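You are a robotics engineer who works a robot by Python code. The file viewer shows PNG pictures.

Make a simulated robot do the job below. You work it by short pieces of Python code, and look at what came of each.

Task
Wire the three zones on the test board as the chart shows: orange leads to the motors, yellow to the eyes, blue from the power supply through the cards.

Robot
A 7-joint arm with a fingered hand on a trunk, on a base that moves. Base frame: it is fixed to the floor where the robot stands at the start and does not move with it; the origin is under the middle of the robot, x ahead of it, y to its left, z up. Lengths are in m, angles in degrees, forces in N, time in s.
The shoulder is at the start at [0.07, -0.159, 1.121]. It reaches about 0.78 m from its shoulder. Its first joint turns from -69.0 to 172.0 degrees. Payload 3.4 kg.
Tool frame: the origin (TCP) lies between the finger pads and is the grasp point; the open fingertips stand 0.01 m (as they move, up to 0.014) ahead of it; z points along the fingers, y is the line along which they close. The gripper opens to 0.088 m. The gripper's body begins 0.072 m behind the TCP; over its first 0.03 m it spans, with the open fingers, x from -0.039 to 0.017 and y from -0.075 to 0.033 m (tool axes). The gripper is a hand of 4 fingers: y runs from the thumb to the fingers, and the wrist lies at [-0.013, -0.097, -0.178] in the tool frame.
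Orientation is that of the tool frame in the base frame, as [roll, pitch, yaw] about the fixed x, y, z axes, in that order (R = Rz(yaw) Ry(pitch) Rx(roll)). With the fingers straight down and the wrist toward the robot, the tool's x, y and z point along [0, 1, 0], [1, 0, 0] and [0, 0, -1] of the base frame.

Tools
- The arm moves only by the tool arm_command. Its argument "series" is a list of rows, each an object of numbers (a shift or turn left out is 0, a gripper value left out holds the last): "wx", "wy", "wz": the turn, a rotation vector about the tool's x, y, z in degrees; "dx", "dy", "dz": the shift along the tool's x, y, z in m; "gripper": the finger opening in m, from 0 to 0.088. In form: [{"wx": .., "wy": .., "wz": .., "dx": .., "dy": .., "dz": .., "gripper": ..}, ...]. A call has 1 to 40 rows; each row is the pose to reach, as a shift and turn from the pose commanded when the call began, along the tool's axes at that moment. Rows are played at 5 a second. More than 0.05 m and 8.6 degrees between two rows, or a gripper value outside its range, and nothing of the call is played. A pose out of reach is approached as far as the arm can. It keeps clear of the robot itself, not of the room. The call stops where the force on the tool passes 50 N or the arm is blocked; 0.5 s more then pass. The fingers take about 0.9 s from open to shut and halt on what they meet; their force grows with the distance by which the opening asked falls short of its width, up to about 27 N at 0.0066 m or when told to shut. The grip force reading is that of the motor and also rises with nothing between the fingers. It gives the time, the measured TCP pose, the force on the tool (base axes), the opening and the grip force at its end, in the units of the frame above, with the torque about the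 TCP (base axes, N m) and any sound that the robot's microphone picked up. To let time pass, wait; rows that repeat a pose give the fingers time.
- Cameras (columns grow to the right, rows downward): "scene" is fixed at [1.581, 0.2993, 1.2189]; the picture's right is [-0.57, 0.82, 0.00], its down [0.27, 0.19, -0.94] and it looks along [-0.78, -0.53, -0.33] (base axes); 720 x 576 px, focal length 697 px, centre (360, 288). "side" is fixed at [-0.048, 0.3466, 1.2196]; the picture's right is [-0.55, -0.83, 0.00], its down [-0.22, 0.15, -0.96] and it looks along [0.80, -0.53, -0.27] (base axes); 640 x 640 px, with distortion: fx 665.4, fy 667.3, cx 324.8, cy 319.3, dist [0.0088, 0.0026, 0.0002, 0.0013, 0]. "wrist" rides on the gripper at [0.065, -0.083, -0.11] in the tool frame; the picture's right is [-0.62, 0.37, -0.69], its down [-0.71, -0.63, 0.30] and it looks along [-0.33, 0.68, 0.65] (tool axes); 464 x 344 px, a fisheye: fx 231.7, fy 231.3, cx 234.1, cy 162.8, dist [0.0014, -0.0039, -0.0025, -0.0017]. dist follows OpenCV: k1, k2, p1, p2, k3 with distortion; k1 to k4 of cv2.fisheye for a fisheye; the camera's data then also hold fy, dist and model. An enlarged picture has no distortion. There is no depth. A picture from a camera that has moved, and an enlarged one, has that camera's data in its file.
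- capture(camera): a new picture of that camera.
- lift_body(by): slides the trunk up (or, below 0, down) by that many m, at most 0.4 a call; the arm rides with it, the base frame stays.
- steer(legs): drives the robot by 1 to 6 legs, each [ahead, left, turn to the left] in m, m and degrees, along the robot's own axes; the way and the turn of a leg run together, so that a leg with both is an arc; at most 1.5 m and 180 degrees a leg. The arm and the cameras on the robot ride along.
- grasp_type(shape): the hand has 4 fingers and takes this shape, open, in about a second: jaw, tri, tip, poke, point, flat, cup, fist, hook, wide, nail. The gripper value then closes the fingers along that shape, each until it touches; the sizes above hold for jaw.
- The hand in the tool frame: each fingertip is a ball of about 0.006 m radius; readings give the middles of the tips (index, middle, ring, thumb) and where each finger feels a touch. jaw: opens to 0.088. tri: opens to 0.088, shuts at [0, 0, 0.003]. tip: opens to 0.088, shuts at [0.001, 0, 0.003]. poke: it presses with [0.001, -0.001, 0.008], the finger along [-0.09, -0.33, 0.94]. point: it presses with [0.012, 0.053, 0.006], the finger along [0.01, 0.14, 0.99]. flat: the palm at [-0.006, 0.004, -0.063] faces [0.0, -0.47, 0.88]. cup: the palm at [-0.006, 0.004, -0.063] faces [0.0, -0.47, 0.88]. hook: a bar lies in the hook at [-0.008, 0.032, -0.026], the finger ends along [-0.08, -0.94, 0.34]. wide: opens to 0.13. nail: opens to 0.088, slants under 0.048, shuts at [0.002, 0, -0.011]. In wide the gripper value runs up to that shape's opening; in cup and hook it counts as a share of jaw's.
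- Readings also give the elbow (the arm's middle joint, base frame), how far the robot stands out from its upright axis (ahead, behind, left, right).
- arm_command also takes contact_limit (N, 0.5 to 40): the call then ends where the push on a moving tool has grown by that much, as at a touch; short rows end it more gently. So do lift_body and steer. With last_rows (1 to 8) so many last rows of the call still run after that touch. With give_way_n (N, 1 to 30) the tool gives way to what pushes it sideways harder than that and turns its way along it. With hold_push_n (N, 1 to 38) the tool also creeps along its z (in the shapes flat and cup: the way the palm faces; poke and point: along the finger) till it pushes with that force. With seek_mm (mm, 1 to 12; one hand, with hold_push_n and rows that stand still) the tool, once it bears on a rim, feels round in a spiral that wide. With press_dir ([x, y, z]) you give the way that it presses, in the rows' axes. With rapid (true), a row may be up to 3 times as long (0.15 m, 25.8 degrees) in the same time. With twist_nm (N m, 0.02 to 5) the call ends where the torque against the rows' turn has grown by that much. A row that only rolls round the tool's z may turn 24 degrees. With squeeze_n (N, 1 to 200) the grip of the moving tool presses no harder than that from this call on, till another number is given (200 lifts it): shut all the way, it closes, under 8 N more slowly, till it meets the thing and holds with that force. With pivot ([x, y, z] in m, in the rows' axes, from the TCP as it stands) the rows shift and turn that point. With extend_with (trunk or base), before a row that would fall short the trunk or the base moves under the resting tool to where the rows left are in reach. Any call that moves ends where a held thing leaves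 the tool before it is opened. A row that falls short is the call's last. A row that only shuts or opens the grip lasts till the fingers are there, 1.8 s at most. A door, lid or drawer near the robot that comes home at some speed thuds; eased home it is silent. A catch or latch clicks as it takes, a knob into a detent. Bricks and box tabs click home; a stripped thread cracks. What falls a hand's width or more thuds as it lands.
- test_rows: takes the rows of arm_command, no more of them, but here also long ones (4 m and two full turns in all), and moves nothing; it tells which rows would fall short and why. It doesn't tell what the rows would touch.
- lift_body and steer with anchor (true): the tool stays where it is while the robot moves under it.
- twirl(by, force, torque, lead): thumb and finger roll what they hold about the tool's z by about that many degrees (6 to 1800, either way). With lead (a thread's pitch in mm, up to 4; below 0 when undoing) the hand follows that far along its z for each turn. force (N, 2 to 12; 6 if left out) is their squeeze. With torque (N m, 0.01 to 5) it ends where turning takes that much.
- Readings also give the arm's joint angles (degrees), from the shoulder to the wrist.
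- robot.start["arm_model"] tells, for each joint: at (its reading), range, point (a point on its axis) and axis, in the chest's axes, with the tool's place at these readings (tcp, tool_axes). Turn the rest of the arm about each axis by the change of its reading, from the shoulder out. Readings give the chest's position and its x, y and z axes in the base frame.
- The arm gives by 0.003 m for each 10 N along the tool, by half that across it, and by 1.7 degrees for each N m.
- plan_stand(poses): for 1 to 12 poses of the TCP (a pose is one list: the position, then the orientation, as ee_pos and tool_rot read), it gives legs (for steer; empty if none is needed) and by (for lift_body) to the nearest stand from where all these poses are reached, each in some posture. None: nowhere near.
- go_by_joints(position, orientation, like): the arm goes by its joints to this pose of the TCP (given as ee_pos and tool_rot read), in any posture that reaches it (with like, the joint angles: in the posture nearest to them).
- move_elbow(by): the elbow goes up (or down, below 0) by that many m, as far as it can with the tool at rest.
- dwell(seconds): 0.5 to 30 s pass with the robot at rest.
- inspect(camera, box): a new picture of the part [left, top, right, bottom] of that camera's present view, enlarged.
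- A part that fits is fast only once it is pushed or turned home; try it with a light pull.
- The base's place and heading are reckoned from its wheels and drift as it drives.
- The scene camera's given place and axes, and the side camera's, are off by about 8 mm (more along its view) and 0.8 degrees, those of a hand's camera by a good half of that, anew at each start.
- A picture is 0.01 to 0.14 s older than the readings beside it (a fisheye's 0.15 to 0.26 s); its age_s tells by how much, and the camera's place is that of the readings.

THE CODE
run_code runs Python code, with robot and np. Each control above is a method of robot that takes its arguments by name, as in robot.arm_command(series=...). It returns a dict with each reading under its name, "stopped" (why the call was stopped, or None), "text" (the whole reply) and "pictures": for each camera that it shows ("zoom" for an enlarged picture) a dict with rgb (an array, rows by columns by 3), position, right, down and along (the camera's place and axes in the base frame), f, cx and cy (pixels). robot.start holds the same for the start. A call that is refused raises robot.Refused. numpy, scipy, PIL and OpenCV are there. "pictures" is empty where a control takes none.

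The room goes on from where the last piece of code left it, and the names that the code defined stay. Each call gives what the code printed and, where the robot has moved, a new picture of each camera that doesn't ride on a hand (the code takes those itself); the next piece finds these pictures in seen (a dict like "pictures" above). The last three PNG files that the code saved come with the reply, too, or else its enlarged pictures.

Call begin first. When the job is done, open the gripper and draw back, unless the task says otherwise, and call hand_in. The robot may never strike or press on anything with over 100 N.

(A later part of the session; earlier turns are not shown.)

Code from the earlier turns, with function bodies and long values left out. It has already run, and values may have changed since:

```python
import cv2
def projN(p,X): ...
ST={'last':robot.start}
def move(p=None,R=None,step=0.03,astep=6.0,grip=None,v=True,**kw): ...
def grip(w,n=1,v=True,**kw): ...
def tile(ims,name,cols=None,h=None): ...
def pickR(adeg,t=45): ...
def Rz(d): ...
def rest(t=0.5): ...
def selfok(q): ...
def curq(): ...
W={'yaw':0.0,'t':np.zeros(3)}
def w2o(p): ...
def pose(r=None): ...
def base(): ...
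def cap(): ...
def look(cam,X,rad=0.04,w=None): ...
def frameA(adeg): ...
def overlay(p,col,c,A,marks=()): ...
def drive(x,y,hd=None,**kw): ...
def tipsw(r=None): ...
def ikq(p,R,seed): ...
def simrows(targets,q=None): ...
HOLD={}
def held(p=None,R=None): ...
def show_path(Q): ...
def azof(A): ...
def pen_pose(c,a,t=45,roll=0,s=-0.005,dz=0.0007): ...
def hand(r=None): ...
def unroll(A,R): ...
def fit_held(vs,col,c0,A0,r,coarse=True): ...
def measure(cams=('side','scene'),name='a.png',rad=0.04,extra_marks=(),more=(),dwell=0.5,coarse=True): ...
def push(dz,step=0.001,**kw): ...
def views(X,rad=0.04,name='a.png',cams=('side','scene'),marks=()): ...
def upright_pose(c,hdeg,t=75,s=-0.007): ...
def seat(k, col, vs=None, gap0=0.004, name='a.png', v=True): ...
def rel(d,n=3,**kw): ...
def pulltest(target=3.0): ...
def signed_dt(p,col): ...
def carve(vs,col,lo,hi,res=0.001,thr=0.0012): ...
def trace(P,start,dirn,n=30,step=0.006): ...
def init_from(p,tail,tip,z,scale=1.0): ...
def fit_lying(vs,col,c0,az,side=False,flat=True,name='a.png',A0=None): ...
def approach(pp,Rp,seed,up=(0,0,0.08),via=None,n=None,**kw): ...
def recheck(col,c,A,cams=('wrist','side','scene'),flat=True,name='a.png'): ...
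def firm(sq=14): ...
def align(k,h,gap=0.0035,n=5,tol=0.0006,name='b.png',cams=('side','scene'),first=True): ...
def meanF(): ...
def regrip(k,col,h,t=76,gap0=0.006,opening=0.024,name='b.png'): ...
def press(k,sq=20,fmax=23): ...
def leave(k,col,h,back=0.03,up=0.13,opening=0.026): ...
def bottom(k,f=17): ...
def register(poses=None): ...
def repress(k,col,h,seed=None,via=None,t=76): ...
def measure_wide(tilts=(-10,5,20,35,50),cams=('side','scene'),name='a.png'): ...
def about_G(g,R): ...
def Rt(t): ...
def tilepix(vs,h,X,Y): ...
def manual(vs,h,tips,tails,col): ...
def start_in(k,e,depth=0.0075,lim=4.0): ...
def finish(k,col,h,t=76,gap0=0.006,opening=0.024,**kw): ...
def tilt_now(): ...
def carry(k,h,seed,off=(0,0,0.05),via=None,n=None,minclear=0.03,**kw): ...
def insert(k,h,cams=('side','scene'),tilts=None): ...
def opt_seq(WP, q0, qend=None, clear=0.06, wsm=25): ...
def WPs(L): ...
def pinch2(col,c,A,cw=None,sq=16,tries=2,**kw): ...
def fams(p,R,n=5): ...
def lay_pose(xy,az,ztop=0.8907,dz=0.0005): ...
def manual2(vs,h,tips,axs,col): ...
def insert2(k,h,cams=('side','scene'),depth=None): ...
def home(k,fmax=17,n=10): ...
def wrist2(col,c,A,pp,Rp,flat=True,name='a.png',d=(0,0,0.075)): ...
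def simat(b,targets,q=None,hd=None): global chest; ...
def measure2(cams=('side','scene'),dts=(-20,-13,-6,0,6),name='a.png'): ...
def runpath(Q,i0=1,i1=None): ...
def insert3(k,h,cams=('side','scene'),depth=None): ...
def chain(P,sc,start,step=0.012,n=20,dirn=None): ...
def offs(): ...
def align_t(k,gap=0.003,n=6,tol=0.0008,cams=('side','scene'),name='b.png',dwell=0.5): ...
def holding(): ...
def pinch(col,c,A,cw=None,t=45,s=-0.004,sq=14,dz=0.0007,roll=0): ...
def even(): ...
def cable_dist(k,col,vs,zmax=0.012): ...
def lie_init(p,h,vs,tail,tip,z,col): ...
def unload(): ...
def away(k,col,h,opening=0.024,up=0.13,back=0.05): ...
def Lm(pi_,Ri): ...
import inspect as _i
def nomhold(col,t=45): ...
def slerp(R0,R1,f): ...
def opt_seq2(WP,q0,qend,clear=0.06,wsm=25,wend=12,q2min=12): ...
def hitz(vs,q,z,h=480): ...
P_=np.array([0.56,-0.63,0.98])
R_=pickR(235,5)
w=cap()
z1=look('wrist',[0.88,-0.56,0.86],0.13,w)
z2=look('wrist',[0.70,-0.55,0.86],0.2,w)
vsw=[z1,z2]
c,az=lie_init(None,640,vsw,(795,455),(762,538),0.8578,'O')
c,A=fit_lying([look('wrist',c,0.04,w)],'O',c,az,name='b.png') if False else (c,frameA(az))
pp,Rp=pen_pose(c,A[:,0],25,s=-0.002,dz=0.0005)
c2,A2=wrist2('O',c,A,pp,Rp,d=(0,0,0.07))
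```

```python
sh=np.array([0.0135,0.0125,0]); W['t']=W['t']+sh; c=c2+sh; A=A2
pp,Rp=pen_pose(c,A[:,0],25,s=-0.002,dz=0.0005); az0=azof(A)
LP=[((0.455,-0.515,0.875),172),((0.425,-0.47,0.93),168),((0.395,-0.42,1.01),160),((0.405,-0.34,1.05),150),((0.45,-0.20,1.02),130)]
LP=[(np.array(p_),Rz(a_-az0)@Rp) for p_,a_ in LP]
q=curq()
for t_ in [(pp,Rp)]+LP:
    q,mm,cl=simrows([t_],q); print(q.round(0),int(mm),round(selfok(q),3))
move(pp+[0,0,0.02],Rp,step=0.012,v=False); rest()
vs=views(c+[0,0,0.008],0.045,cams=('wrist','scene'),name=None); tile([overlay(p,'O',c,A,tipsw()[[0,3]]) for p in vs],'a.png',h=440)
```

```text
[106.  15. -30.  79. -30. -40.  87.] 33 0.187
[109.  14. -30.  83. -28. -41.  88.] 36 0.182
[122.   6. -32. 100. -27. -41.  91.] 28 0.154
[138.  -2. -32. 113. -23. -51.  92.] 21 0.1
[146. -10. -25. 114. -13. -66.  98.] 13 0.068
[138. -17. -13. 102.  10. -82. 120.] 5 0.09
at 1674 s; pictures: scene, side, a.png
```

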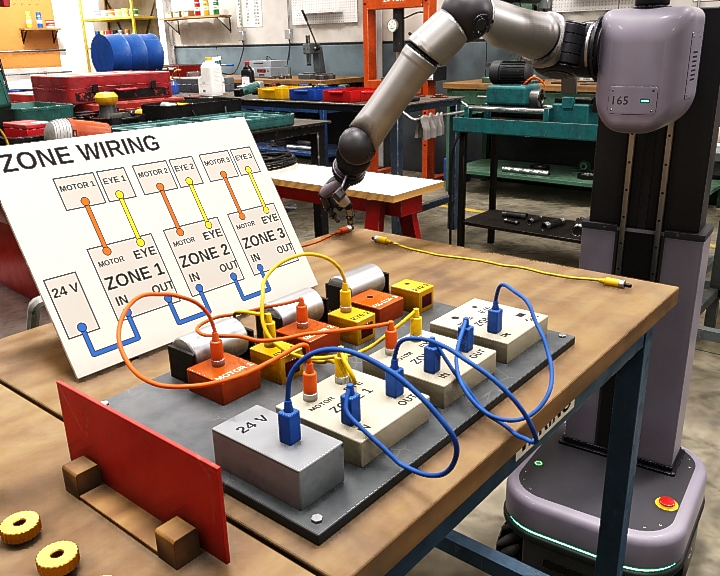

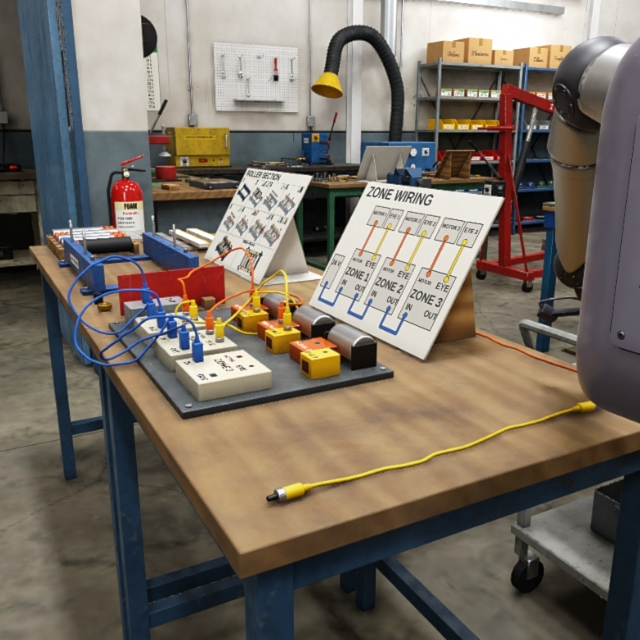

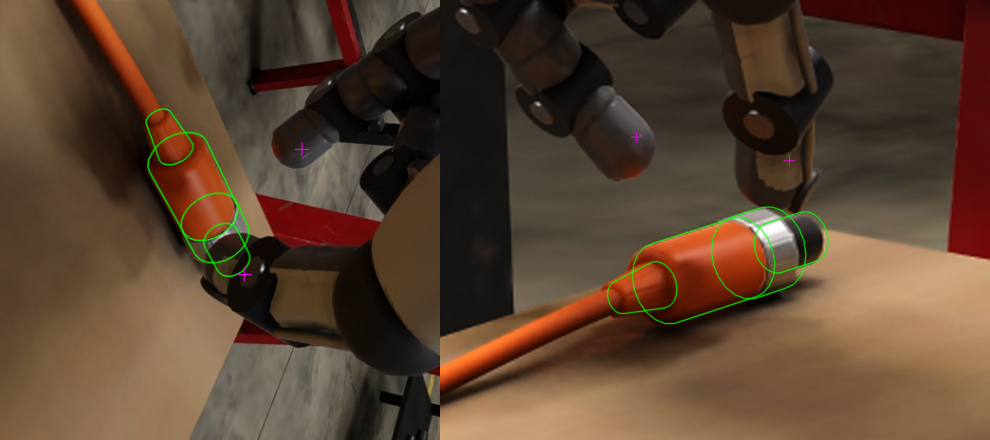

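```python
pp,Rp=pinch2('O',c,A,c,t=25,s=-0.002,sq=14,dz=0.001,tries=1)
print(even())
if even():
    move(pp+[-0.002,0.002,0.008],Rp,step=0.004,v=False); hand()
    r=move(LP[0][0],LP[0][1],step=0.008,v=False); hand()
    rest(); vs=views(held()[0],0.045,cams=('wrist','scene'),name=None); tile([overlay(p,'O',*held()) for p in vs],'a.png',h=440)
```

```text
at pinch: err mm [-0.1 -0.2 -0.1] F [-0.6, -0.2, -0.8] None ['touch: [-, -, -, [0.0033, -0.0205, 0.0105]]']
   w 0.0104 gf 14.6 idx [-0.2 10.5  3.2] thb [ 0.  -9.5  2.2] ['touch: [[0.0009, 0.0078, 0.0029], -, -, [0.0, -0.0053, 0.0026]]']
in hand c [-1.4 -0.7  4.2] tilt 25.1 skew 0.2 b [ 0.003  1.    -0.001]
True
   w 0.0104 gf 13.3 idx [-0.2 10.5  3.2] thb [ 0.  -9.5  2.2] ['touch: [[0.0005, 0.0076, 0.0026], -, -, [-0.0001, -0.0056, 0.0019]]']
   w 0.0104 gf 13.7 idx [ 1.5 11.4  2.8] thb [ 0.  -9.5  2.2] ['touch: [[0.0, 0.0085, 0.0028], -, -, [-0.0001, -0.0055, 0.0018]]']
at 1681 s; pictures: scene, side, a.png
```

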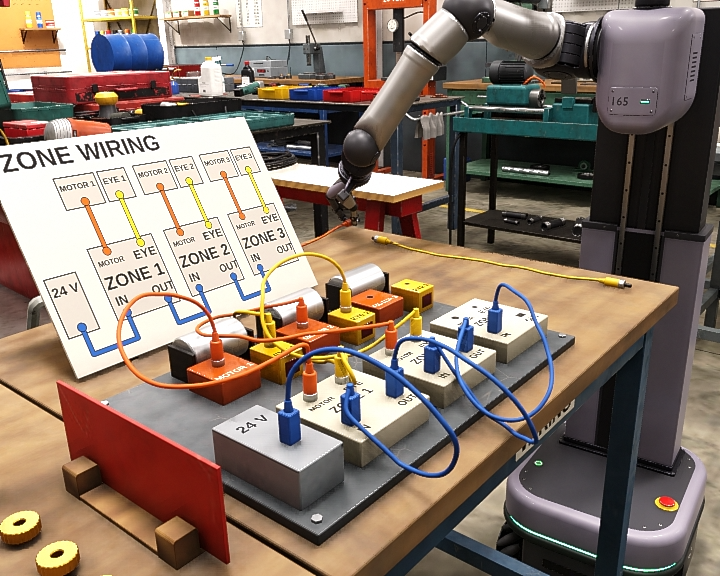

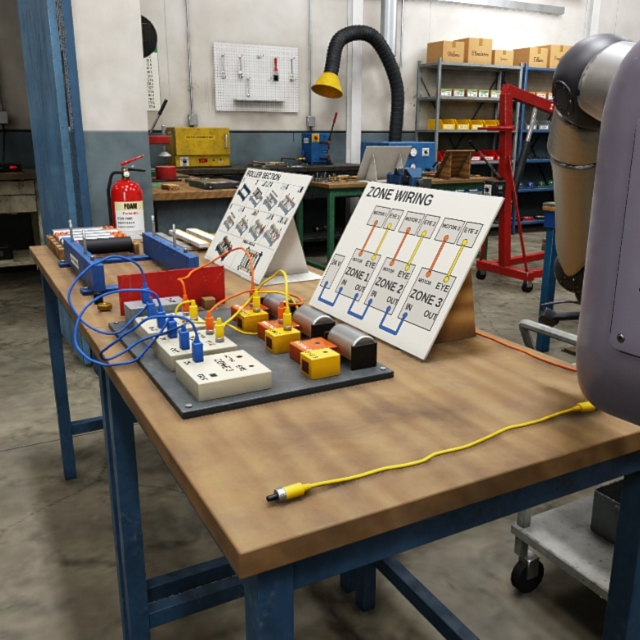

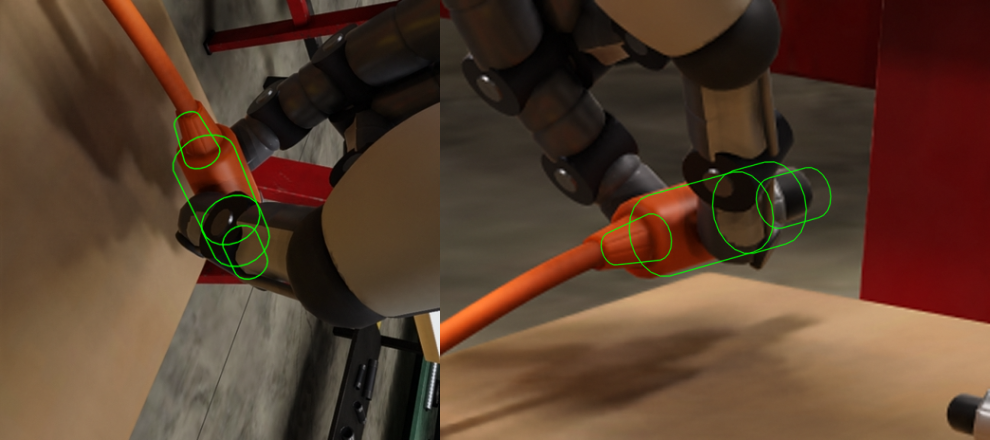

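```python
for p_,R_ in LP[1:3]:
    r=move(p_,R_,step=0.006,astep=3,contact_limit=4,v=False); hand(); print(pose()[0].round(3),r['stopped'],r['contact_force'])
    if r['stopped'] or not holding(): break
v2=views([0.74,-0.50,0.87],0.14,name='b.png',cams=('side',))
```

```text
w 0.0104 gf 14.7 idx [ 1.5 11.4  2.8] thb [ 0.  -9.5  2.2] ['touch: [[0.0008, 0.008, 0.0029], -, -, [-0.0008, -0.0061, 0.0022]]']
[ 0.425 -0.468  0.929] None [1.2, -0.1, 0.1]
   w 0.0104 gf 13.8 idx [ 1.5 11.4  2.8] thb [ 0.  -9.5  2.2] ['touch: [[0.0006, 0.0076, 0.0026], -, -, [0.0002, -0.0059, 0.0022]]']
[ 0.396 -0.42   1.009] None [0.2, 0.3, 0.1]
at 1689 s; pictures: scene, side, b.png
```

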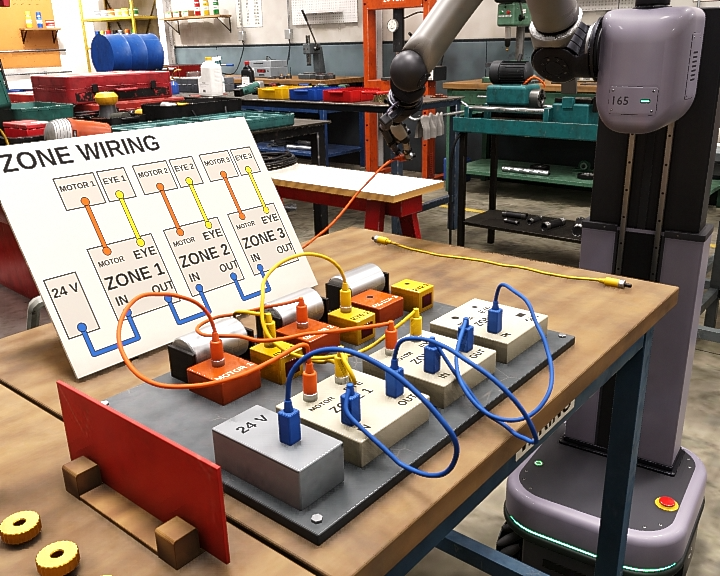

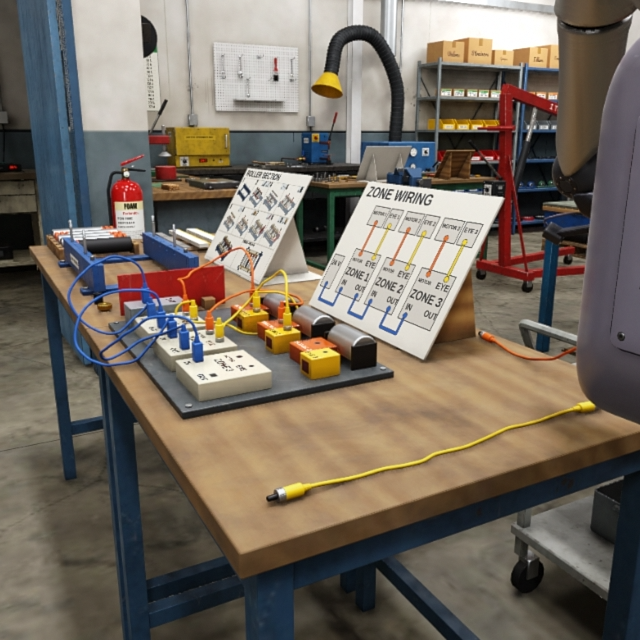

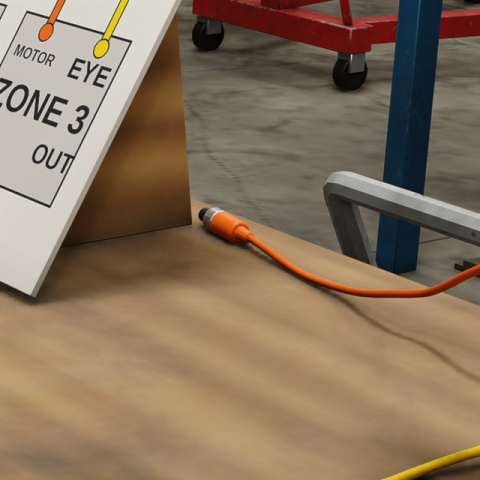

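```python
print(hitz(v2,(225,226),0.858))
t_=(np.array([0.385,-0.40,1.10]),Rz(158-az0)@Rp); print(simrows([t_]))
r=move(*t_,step=0.012,v=False); hand()
v2=views([0.70,-0.48,0.87],0.14,name=None,cams=('side',))
r=drive(base()[0]+0.02,base()[1]+0.12); hand()
v3=views([0.66,-0.44,0.87],0.16,name=None,cams=('side',)); tile(v2+v3,'b.png',h=480)
```

```text
[ 0.79  -0.542  0.858]
(array([153.337 ,  -7.7702, -33.3214, 115.8361, -22.3022, -63.8508,  86.073 ]), np.float64(15.229766728516678), np.float64(0.18737912077681118))
   w 0.0100 gf 14.1 idx [ 1.5 11.4  2.8] thb [ 0.  -9.5  2.2] ['touch: [[0.0004, 0.0072, 0.0035], -, -, [0.0, -0.0067, 0.0028]]']
t=1693.4 pos [0.391, -0.289, 1.1003] rot [180.0, 24.7, -21.8] F [-0.1, 0.5, 0.2] T [-0.03, 0.04, -0.01] w 0.01 gf 14.1 stop None
   > touch: [[0.001, 0.0073, 0.0025], -, -, [0.0, -0.0068, 0.0024]]
base [0.1071 0.0862 0.4226]
   w 0.0100 gf 14.1 idx [ 1.5 11.4  2.8] thb [ 0.  -9.5  2.2] ['touch: [[0.001, 0.0073, 0.0025], -, -, [0.0, -0.0068, 0.0024]]']
at 1693 s; pictures: scene, side, b.png
```

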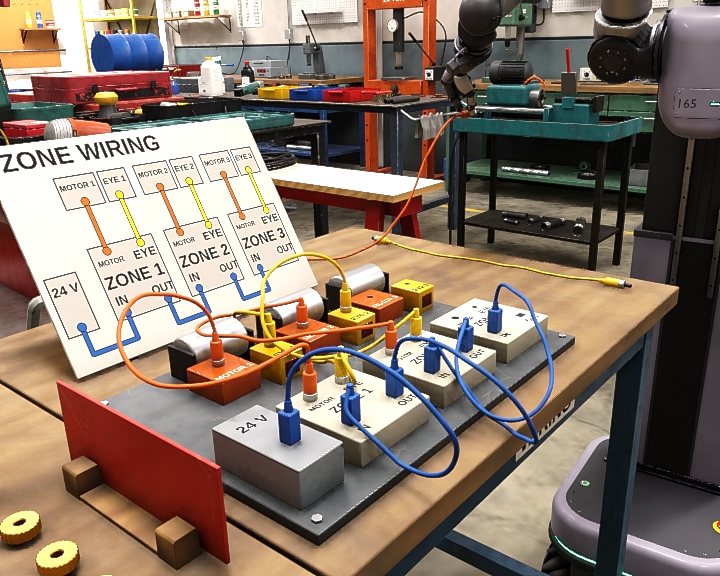

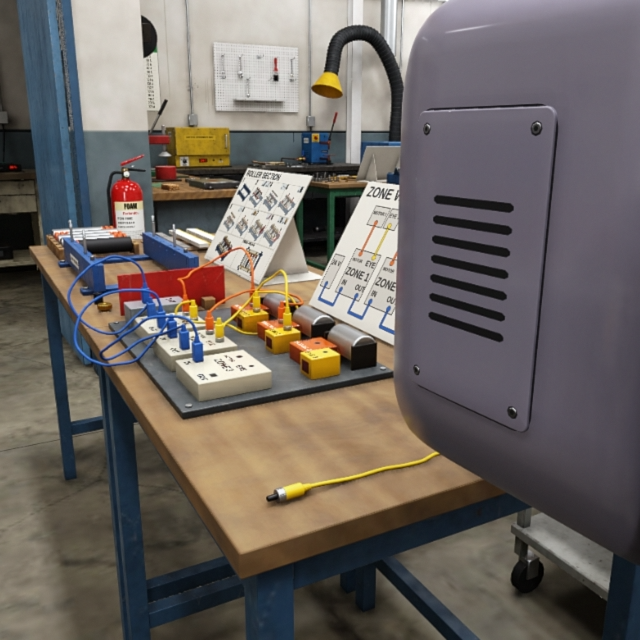

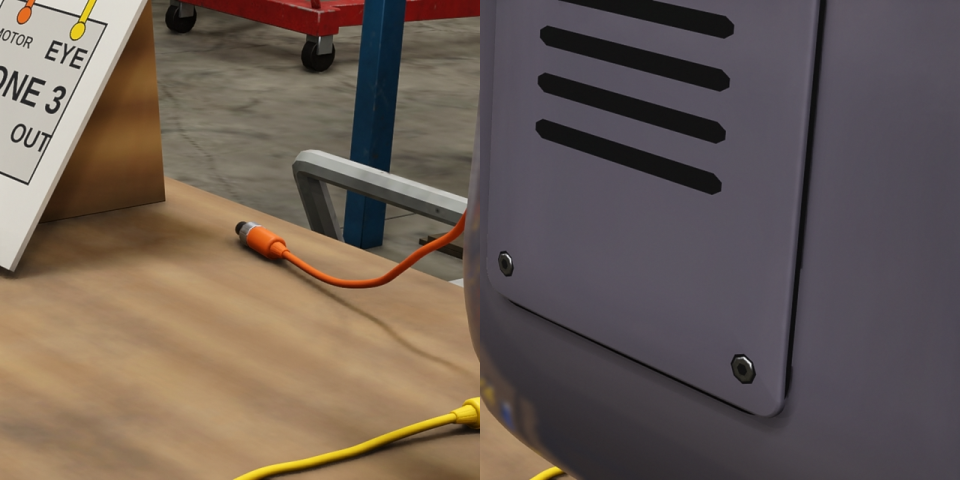

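```python
r=drive(0.16,0.13); hand()
Rl=Rz(95-az0)@Rp; pl=np.array([0.58,0.035,pp[2]])
F=fams(pl,Rl)
qe=ikq(pl+[0,0,0.03],Rl,[110,15,-25,90,0,-60,105]); print(qe.round(0))
WP=WPs([((0.47,-0.15,1.08),0.012,Rz(140-az0)@Rp,10),((0.52,-0.05,1.02),0.012,Rz(120-az0)@Rp,8),((0.56,0.01,0.95),0.008,Rz(103-az0)@Rp,5),(pl+[0,0,0.03],0.002,Rl,1)])
Q,cost=opt_seq2(WP,curq(),qe,q2min=0); show_path(Q)
w=cap(); z1=look('wrist',[0.66,-0.46,0.86],0.2,w); tile([z1],'b.png',h=560)
```

```text
t=1695.2 pos [0.4441, -0.2441, 1.1] rot [179.9, 24.8, -21.9] F [-0.2, 0.1, 0.5] T [0.01, 0.0, 0.01] w 0.01 gf 14.0 stop None
   > touch: [[0.0007, 0.0063, 0.0032], -, -, [-0.0001, -0.007, 0.0027]]
base [0.1633 0.1251 0.3226]
   w 0.0100 gf 14.0 idx [ 1.5 11.4  2.8] thb [  0.1 -10.3   3.6] ['touch: [[0.0007, 0.0063, 0.0032], -, -, [-0.0001, -0.007, 0.0027]]']
    27 [79, 39, 74, 79, 125, 87, 19]
    16 [109, -7, -7, 79, 27, -74, 150]
    13 [75, 39, 80, 79, -59, -90, -159]
    8 [107, -15, -17, 79, -141, 78, -37]
[114.  -8.  -8.  82.  28. -76. 149.]
seq cost 17.3 clear 0.035 self 0.040
[154.  -8. -33. 116. -22. -64.  86.] [ 0.458 -0.232  1.101] a [-0.93  0.37 -0.01] y [-0.38 -0.93  0.  ] elbow [ 0.38 -0.    1.44]
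[153.  -1. -20. 112. -14. -80. 111.] [ 0.471 -0.151  1.079] a [-0.73  0.68  0.03] y [-0.69 -0.73 -0.01] elbow [ 0.39 -0.03  1.44]
[140.  -1.  -7. 103.   1. -81. 134.] [ 0.52  -0.051  1.02 ] a [-0.51  0.86  0.02] y [-0.86 -0.5  -0.01] elbow [ 0.44 -0.03  1.4 ]
[126.  -1.  -2.  91.  13. -77. 149.] [0.56 0.01 0.95] a [-0.23  0.97  0.01] y [-0.97 -0.23 -0.01] elbow [ 0.48 -0.02  1.34]
[115.  -3.  -3.  82.  22. -75. 153.] [0.58  0.035 0.895] a [-0.09  1.    0.  ] y [-1.   -0.09  0.  ] elbow [ 0.5  -0.01  1.29]
at 1696 s; pictures: scene, side, b.png
```

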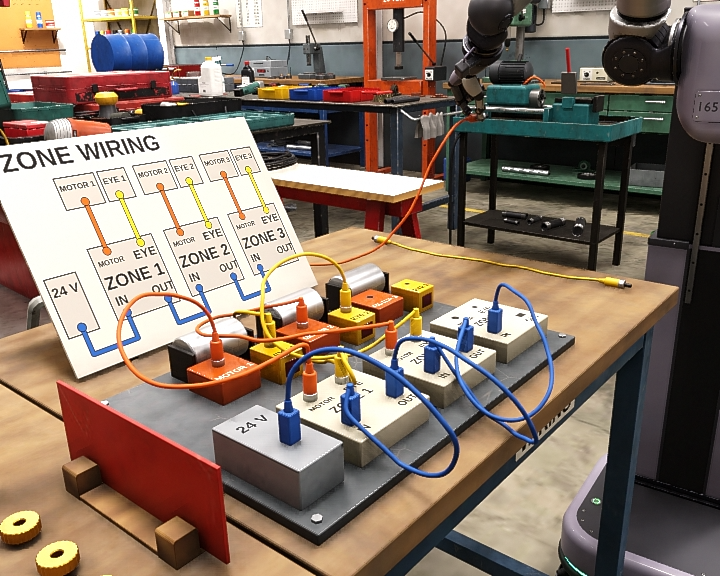

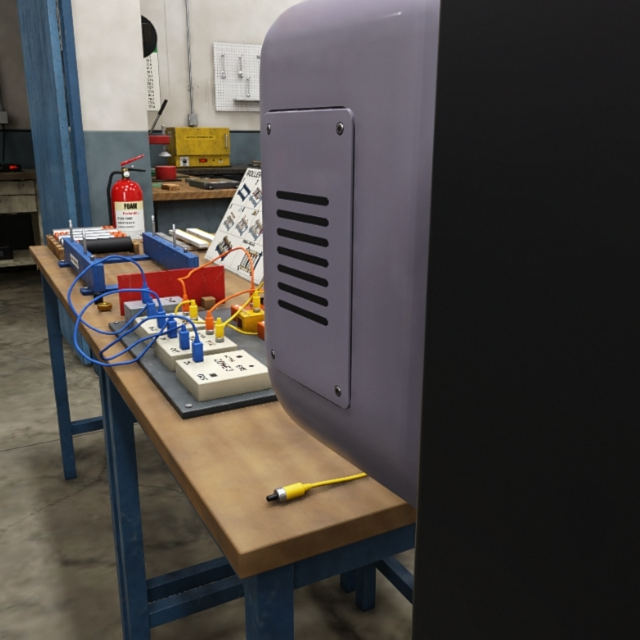

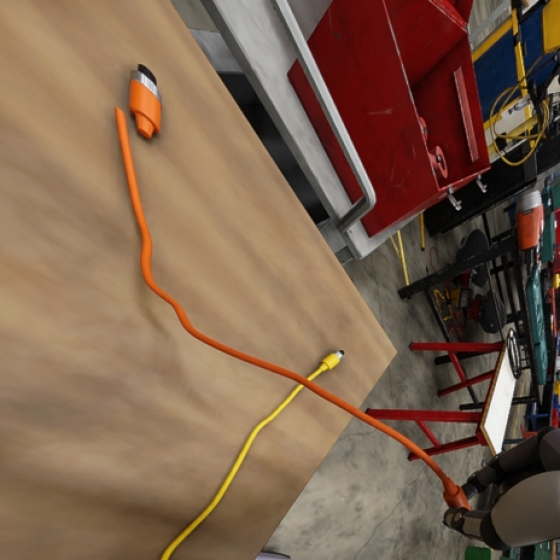

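```python
print(hitz([z1],(145,110),0.858,560),hitz([z1],(119,110),0.853,560))
X=hitz([z1],(135,115),0.858,560)
rest(1.0); w=cap(); z2=look('wrist',X,0.05,w); z3=look('wrist',X,0.2,w); tile([z2,z3],'b.png',h=560); print(ST['last']['text'])
```

```text
[ 0.689 -0.462  0.858] [ 0.693 -0.446  0.853]
time_s: 1698.6
ee_pos: [0.4433, -0.2461, 1.1004]
tool_rot: [180.0, 24.8, -21.8]
contact_force: [0.0, -0.9, -0.6]
mean force: [-0.23, 0.11, -0.47]
torque: [0.0, -0.02, 0.0]
gripper_width: 0.0099
gripper_force: 14.6
shape: tip
fingertips: [[0.0015, 0.0114, 0.0028], [-0.0067, -0.0019, -0.0491], [-0.0207, -0.0037, -0.0556], [-0.0005, -0.0104, 0.0023]]
touch: [[0.0011, 0.0073, 0.003], -, -, [-0.0001, -0.0065, 0.0032]]
joint angles: [153.6, -8.3, -33.4, 116.1, -22.0, -63.9, 86.1]
elbow: [0.3664, -0.0142, 1.4418]
trunk travel left (down, up): [-0.825, 0.015]
robot x, y, heading: [0.1488, 0.1128, 0.6]
stands out: [0.451, 0.259, 0.262, 0.412]
chest position: [0.1483, 0.1152, 1.2029]
chest axes: [[0.9999, 0.0119, -0.0004], [-0.0119, 0.9999, 0.0011], [0.0004, -0.0011, 1.0]]
at 1699 s; pictures: scene, side, b.png
```

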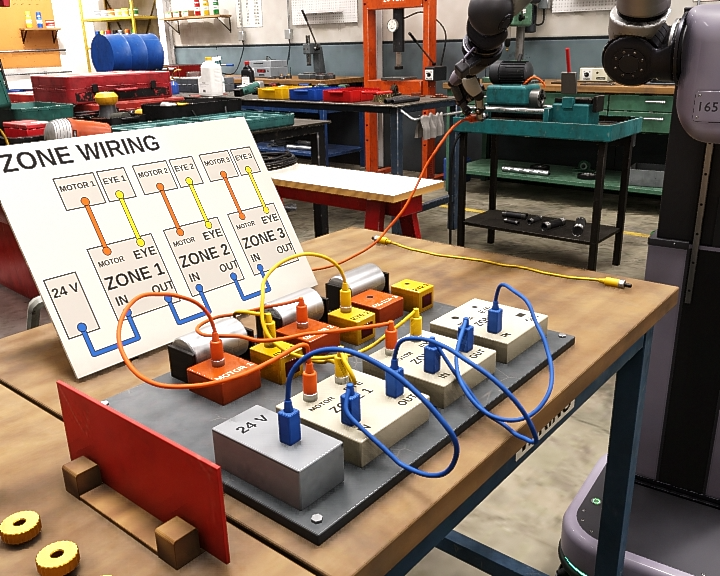

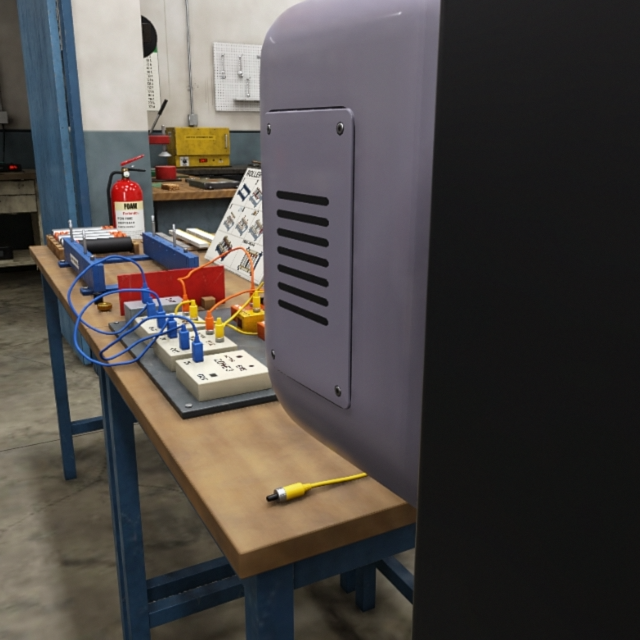

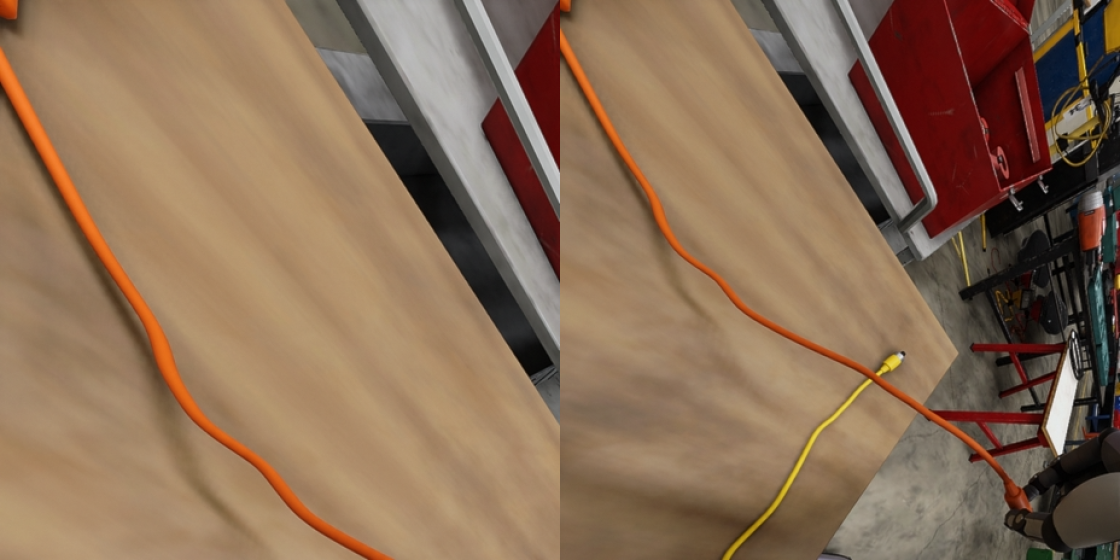

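```python
w=cap(); z4=look('scene',[0.68,-0.46,0.858],0.09)
tile([cv2.resize(w['rgb'],None,fx=2,fy=2,interpolation=cv2.INTER_CUBIC),z4],'b.png',h=688)
print(projN(w,np.array([0.689,-0.462,0.858])))
```

```text
[ 59.4315 -30.7525]
at 1699 s; pictures: b.png
```

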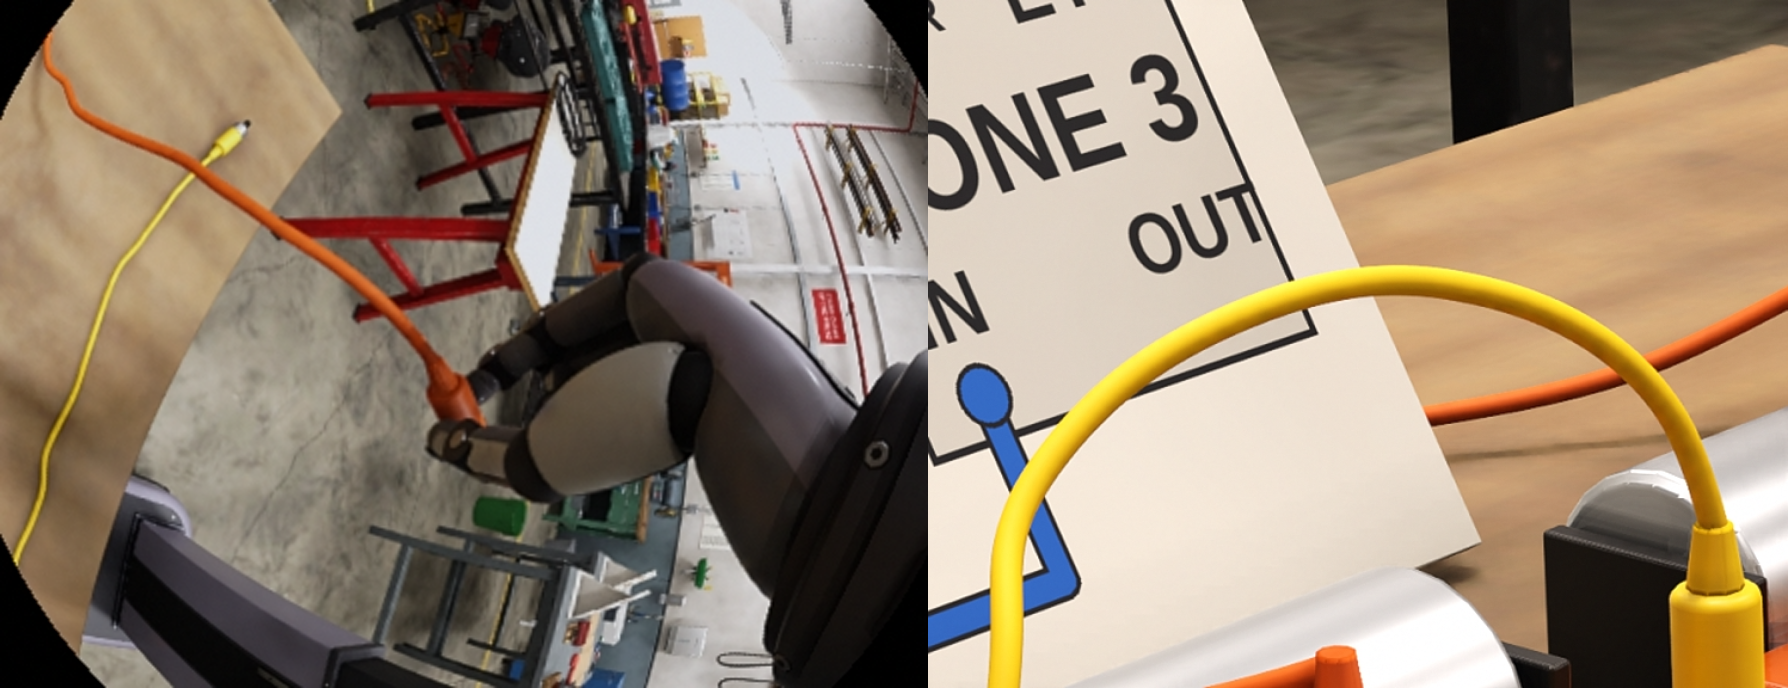

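```python
p0,R0=pose(); t_=(p0+[0,0,0.0],Rz(28)@R0); print(simrows([t_]))
move(*t_,astep=4,v=False); rest(1.5); hand()
w=cap(); z2=look('wrist',[0.72,-0.46,0.858],0.09,w)
tile([cv2.resize(w['rgb'],None,fx=2,fy=2,interpolation=cv2.INTER_CUBIC),z2],'b.png',h=688)
```

```text
(array([161.6603, -12.6743, -29.3143, 128.4258, -34.769 , -45.2169,  76.6563]), np.float64(8.339668041194784), np.float64(0.2543143606541928))
   w 0.0099 gf 14.1 idx [ 1.5 11.4  2.8] thb [ 0.3 -9.9  2.3] ['touch: [[0.0009, 0.008, 0.0027], -, -, [-0.0005, -0.0064, 0.0028]]']
at 1703 s; pictures: scene, side, b.png
```

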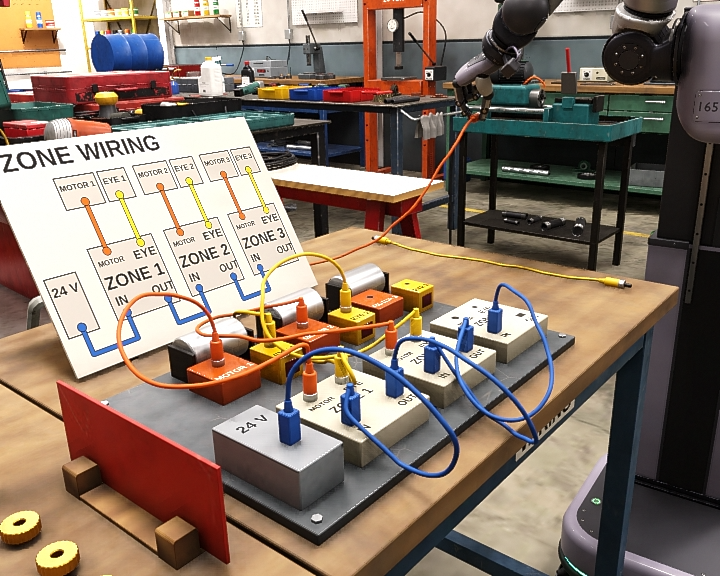

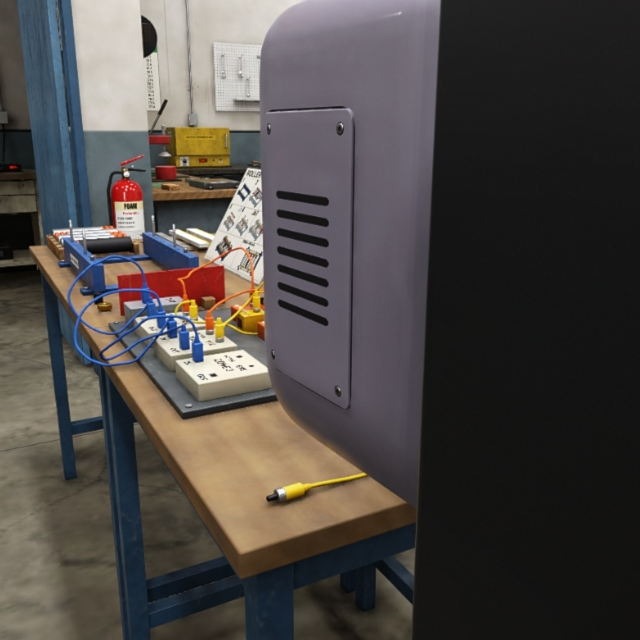

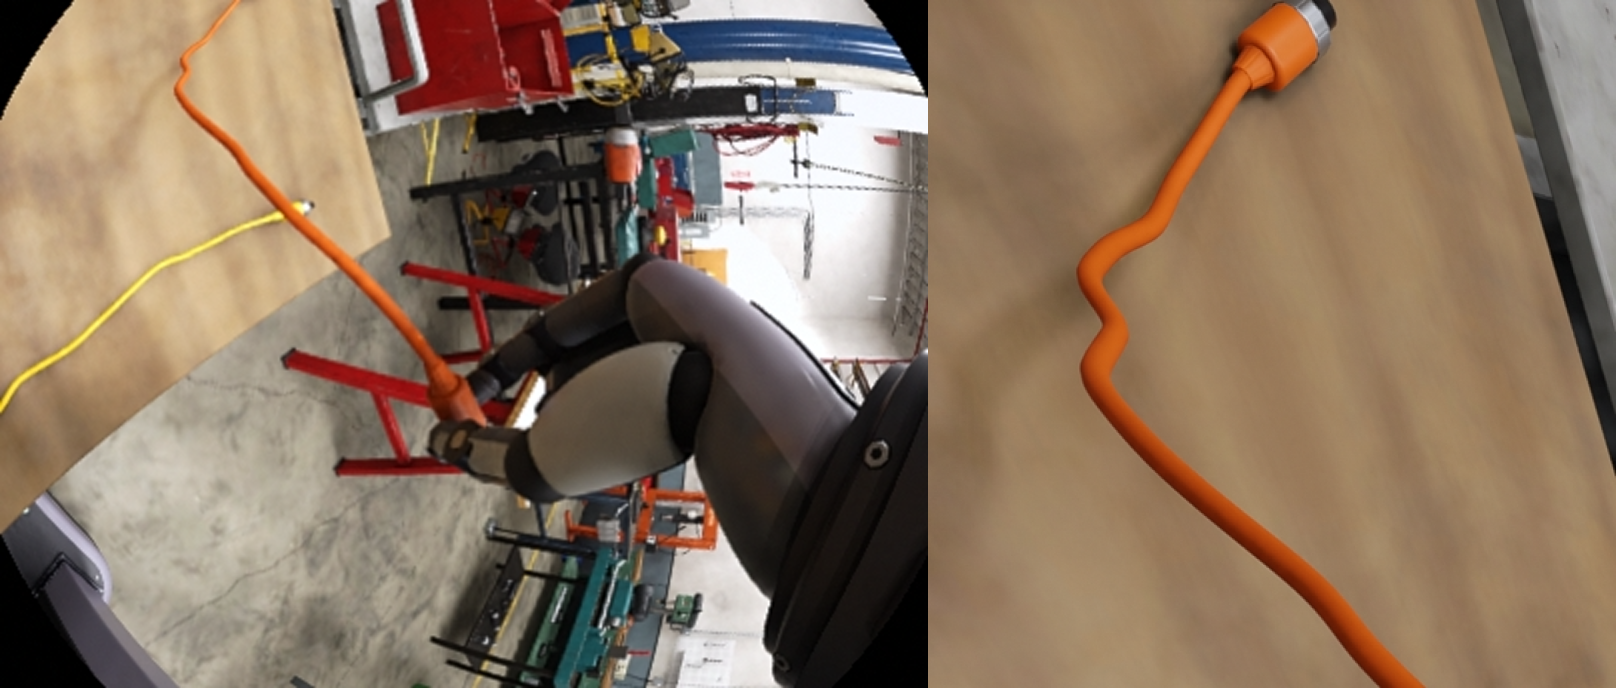

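```python
print(hitz([z2],(1280-928,45),0.858,688),hitz([z2],(1240-928,80),0.858,688))
move(p0,R0,astep=5,v=False); hand()
WPl=[((0.46,-0.15,1.09),140),((0.50,-0.05,1.04),120)]
L=[(np.array(p_),Rz(a_-az0)@Rp) for p_,a_ in WPl]
runpath(Q,1,3); rest(1.0); hand()
w=cap(); z2=look('wrist',[0.66,-0.38,0.858],0.15,w); z5=look('scene',[0.66,-0.38,0.858],0.12)
tile([z2,z5],'b.png',h=560)
```

```text
[ 0.705 -0.458  0.858] [ 0.694 -0.437  0.858]
   w 0.0099 gf 13.7 idx [ 1.5 11.4  2.8] thb [ 0.3 -9.9  2.3] ['touch: [[0.0013, 0.0071, 0.0039], -, -, [-0.0008, -0.0067, 0.0024]]']
t=1706.8 pos [0.5052, -0.0623, 1.0227] rot [-179.1, 26.2, -58.9] F [0.5, -0.5, -0.3] T [0.01, -0.03, 0.02] w 0.0099 gf 13.6 stop None
  q [141.0, 0.6, -5.5, 102.8, -0.6, -81.7, 135.4]
   w 0.0099 gf 14.0 idx [ 1.5 11.4  2.8] thb [ 0.3 -9.9  2.3] ['touch: [[0.0012, 0.0077, 0.0028], -, -, [-0.0007, -0.0069, 0.0021]]']
at 1708 s; pictures: scene, side, b.png
```

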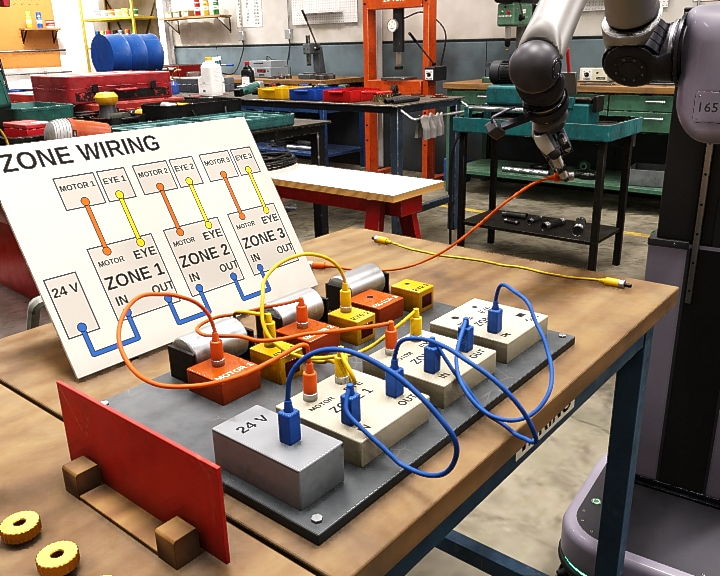

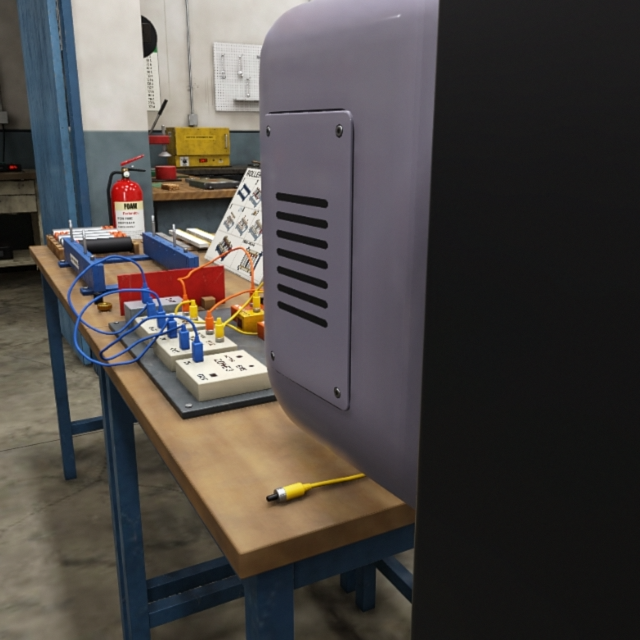

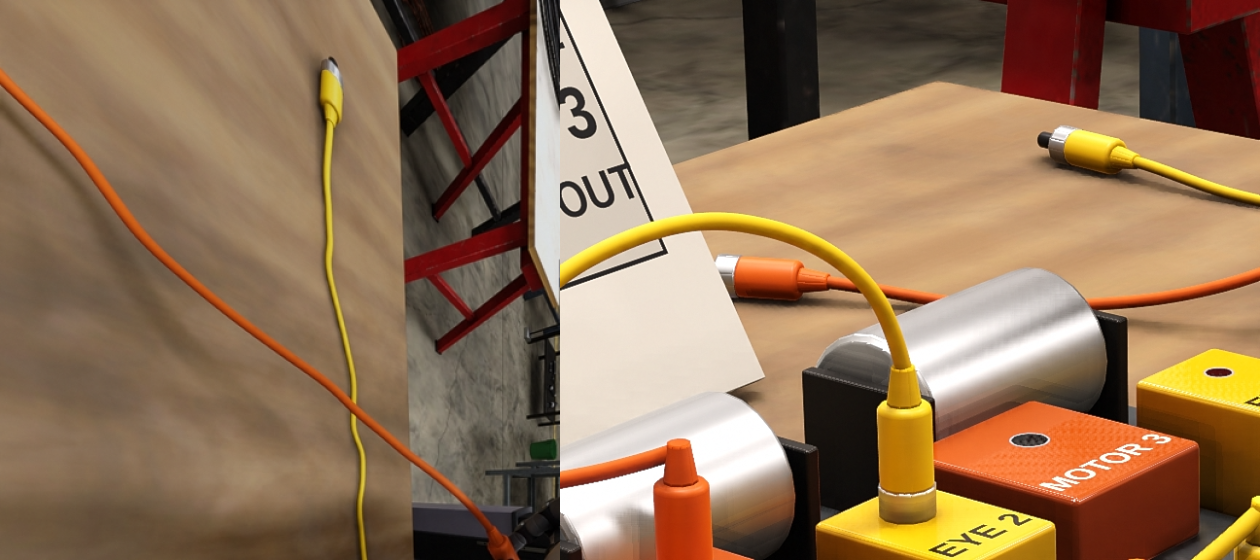

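```python
runpath(Q,3); hand()
move(pl+[0,0,0.008],Rl,step=0.008,v=False)
r=move(pl+[0,0,-0.0005],Rl,step=0.002,contact_limit=2,v=False); hand(); print(r['stopped'],pose()[0]-pl)
cN,AN=held(); grip(0.016,n=3,v=False); rest(0.5); grip(0.022,n=2,v=False)
p0,R0=pose(); move(p0+[0,0,0.03],R0,step=0.008,v=False); HOLD.clear(); rest()
vs=views(cN,0.06,cams=('wrist','scene'),marks=[cN])
```

```text
t=1710.2 pos [0.5641, 0.0238, 0.8935] rot [179.9, 25.1, -84.7] F [0.4, -0.5, -0.3] T [-0.03, 0.0, 0.04] w 0.0099 gf 13.9 stop None
  q [114.6, -3.1, -2.2, 82.3, 21.3, -74.7, 153.8]
   w 0.0099 gf 13.9 idx [ 1.5 11.4  2.8] thb [ 0.3 -9.9  2.3] ['touch: [[0.001, 0.0084, 0.0022], -, -, [0.0, -0.0073, 0.0021]]']
   w 0.0099 gf 14.1 idx [ 1.5 11.4  2.8] thb [ 0.3 -9.9  2.3] ['touch: [[0.0011, 0.0075, 0.003], -, -, [0.0001, -0.0072, 0.0031]]']
None [ 0.0003  0.0008 -0.    ]
at 1719 s; pictures: scene, side, a.png
```

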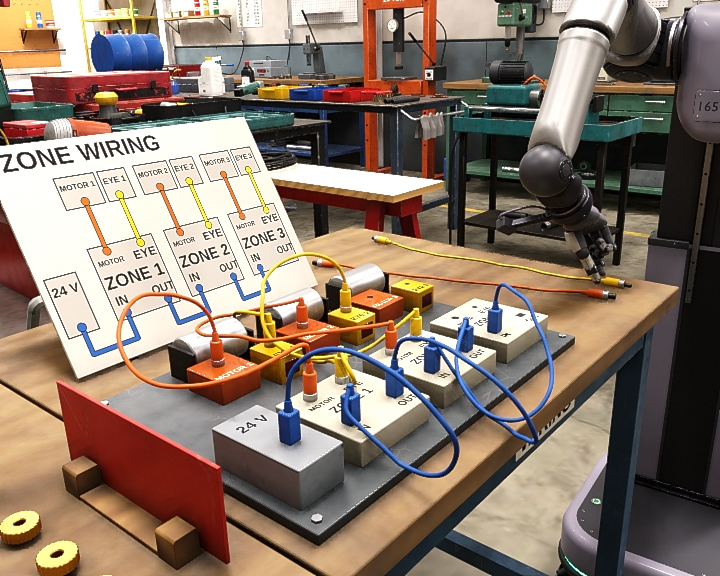

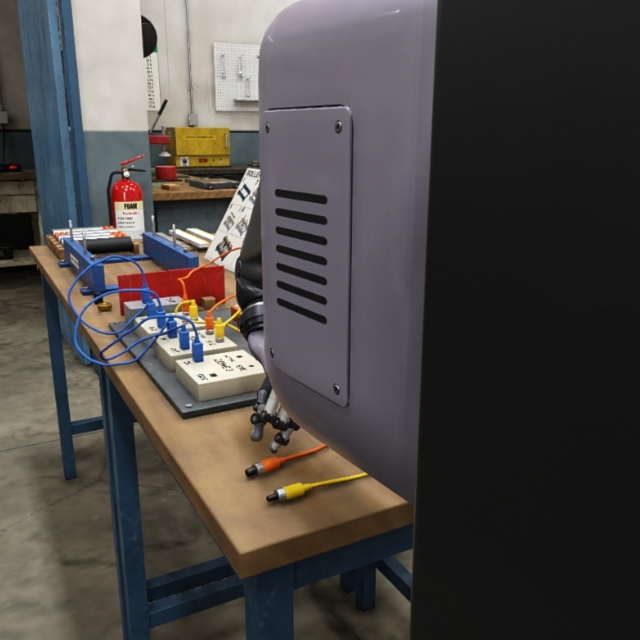

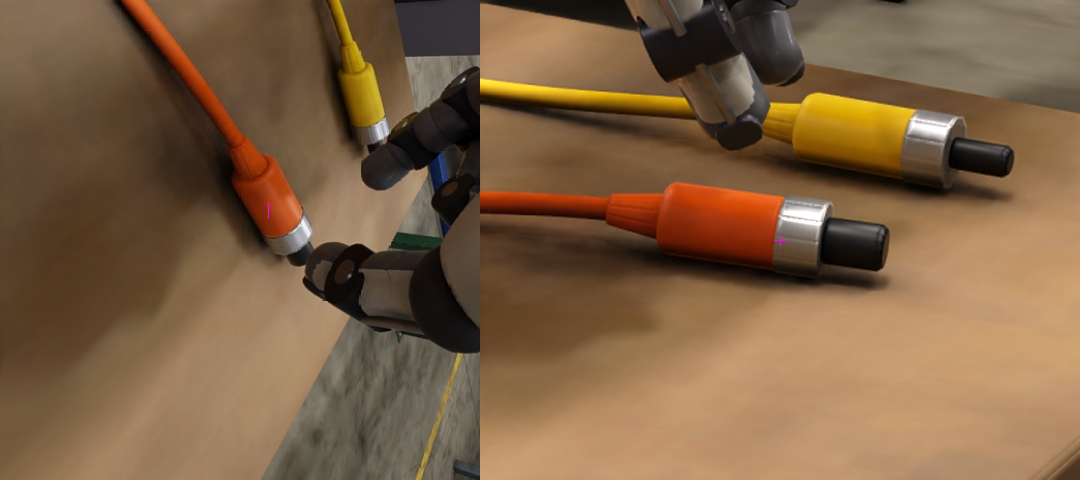

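```python
t_=(np.array([0.62,-0.14,1.10]),pickR(150,15)); print(simrows([(pose()[0]+[0,0,0.08],pose()[1]),t_]))
move(pose()[0]+[0,0,0.08],step=0.025,v=False); move(*t_,step=0.03,v=False); print(curq())
for a in [(0.26,0.38,None),(0.42,0.45,None),(0.66,0.44,-40)]:
    r=drive(*a)
    if r['stopped']: print(r['text']); break
print(pose()[0])
```

```text
(array([140.3028,  -1.8032, -10.7149,  81.9844, -20.8923, -86.4193, 112.7345]), np.float64(16.89193024847617), np.float64(0.07007753191560197))
[139.6  -2.1 -11.3  80.4 -20.2 -87.2 112.1]
t=1724.6 pos [0.7048, 0.1067, 1.1003] rot [-180.0, 14.9, -30.4] F [0.2, -0.1, 0.5] T [-0.03, -0.02, 0.01] w 0.0228 gf 0.0 stop None
base [0.2578 0.3884 0.2226]
t=1725.9 pos [0.8742, 0.174, 1.0992] rot [179.8, 15.2, -30.3] F [0.3, 0.4, -0.8] T [0.0, 0.03, -0.01] w 0.0228 gf 0.0 stop None
base [0.4285 0.4544 0.6226]
t=1729.9 pos [0.8213, -0.0739, 1.1008] rot [-180.0, 15.0, -70.4] F [0.8, -1.6, 0.4] T [0.0, 0.01, 0.02] w 0.0228 gf 0.0 stop None
base [  0.6608   0.4363 -40.0774]
[ 0.8349 -0.0649  1.1008]
at 1730 s; pictures: scene, side
```

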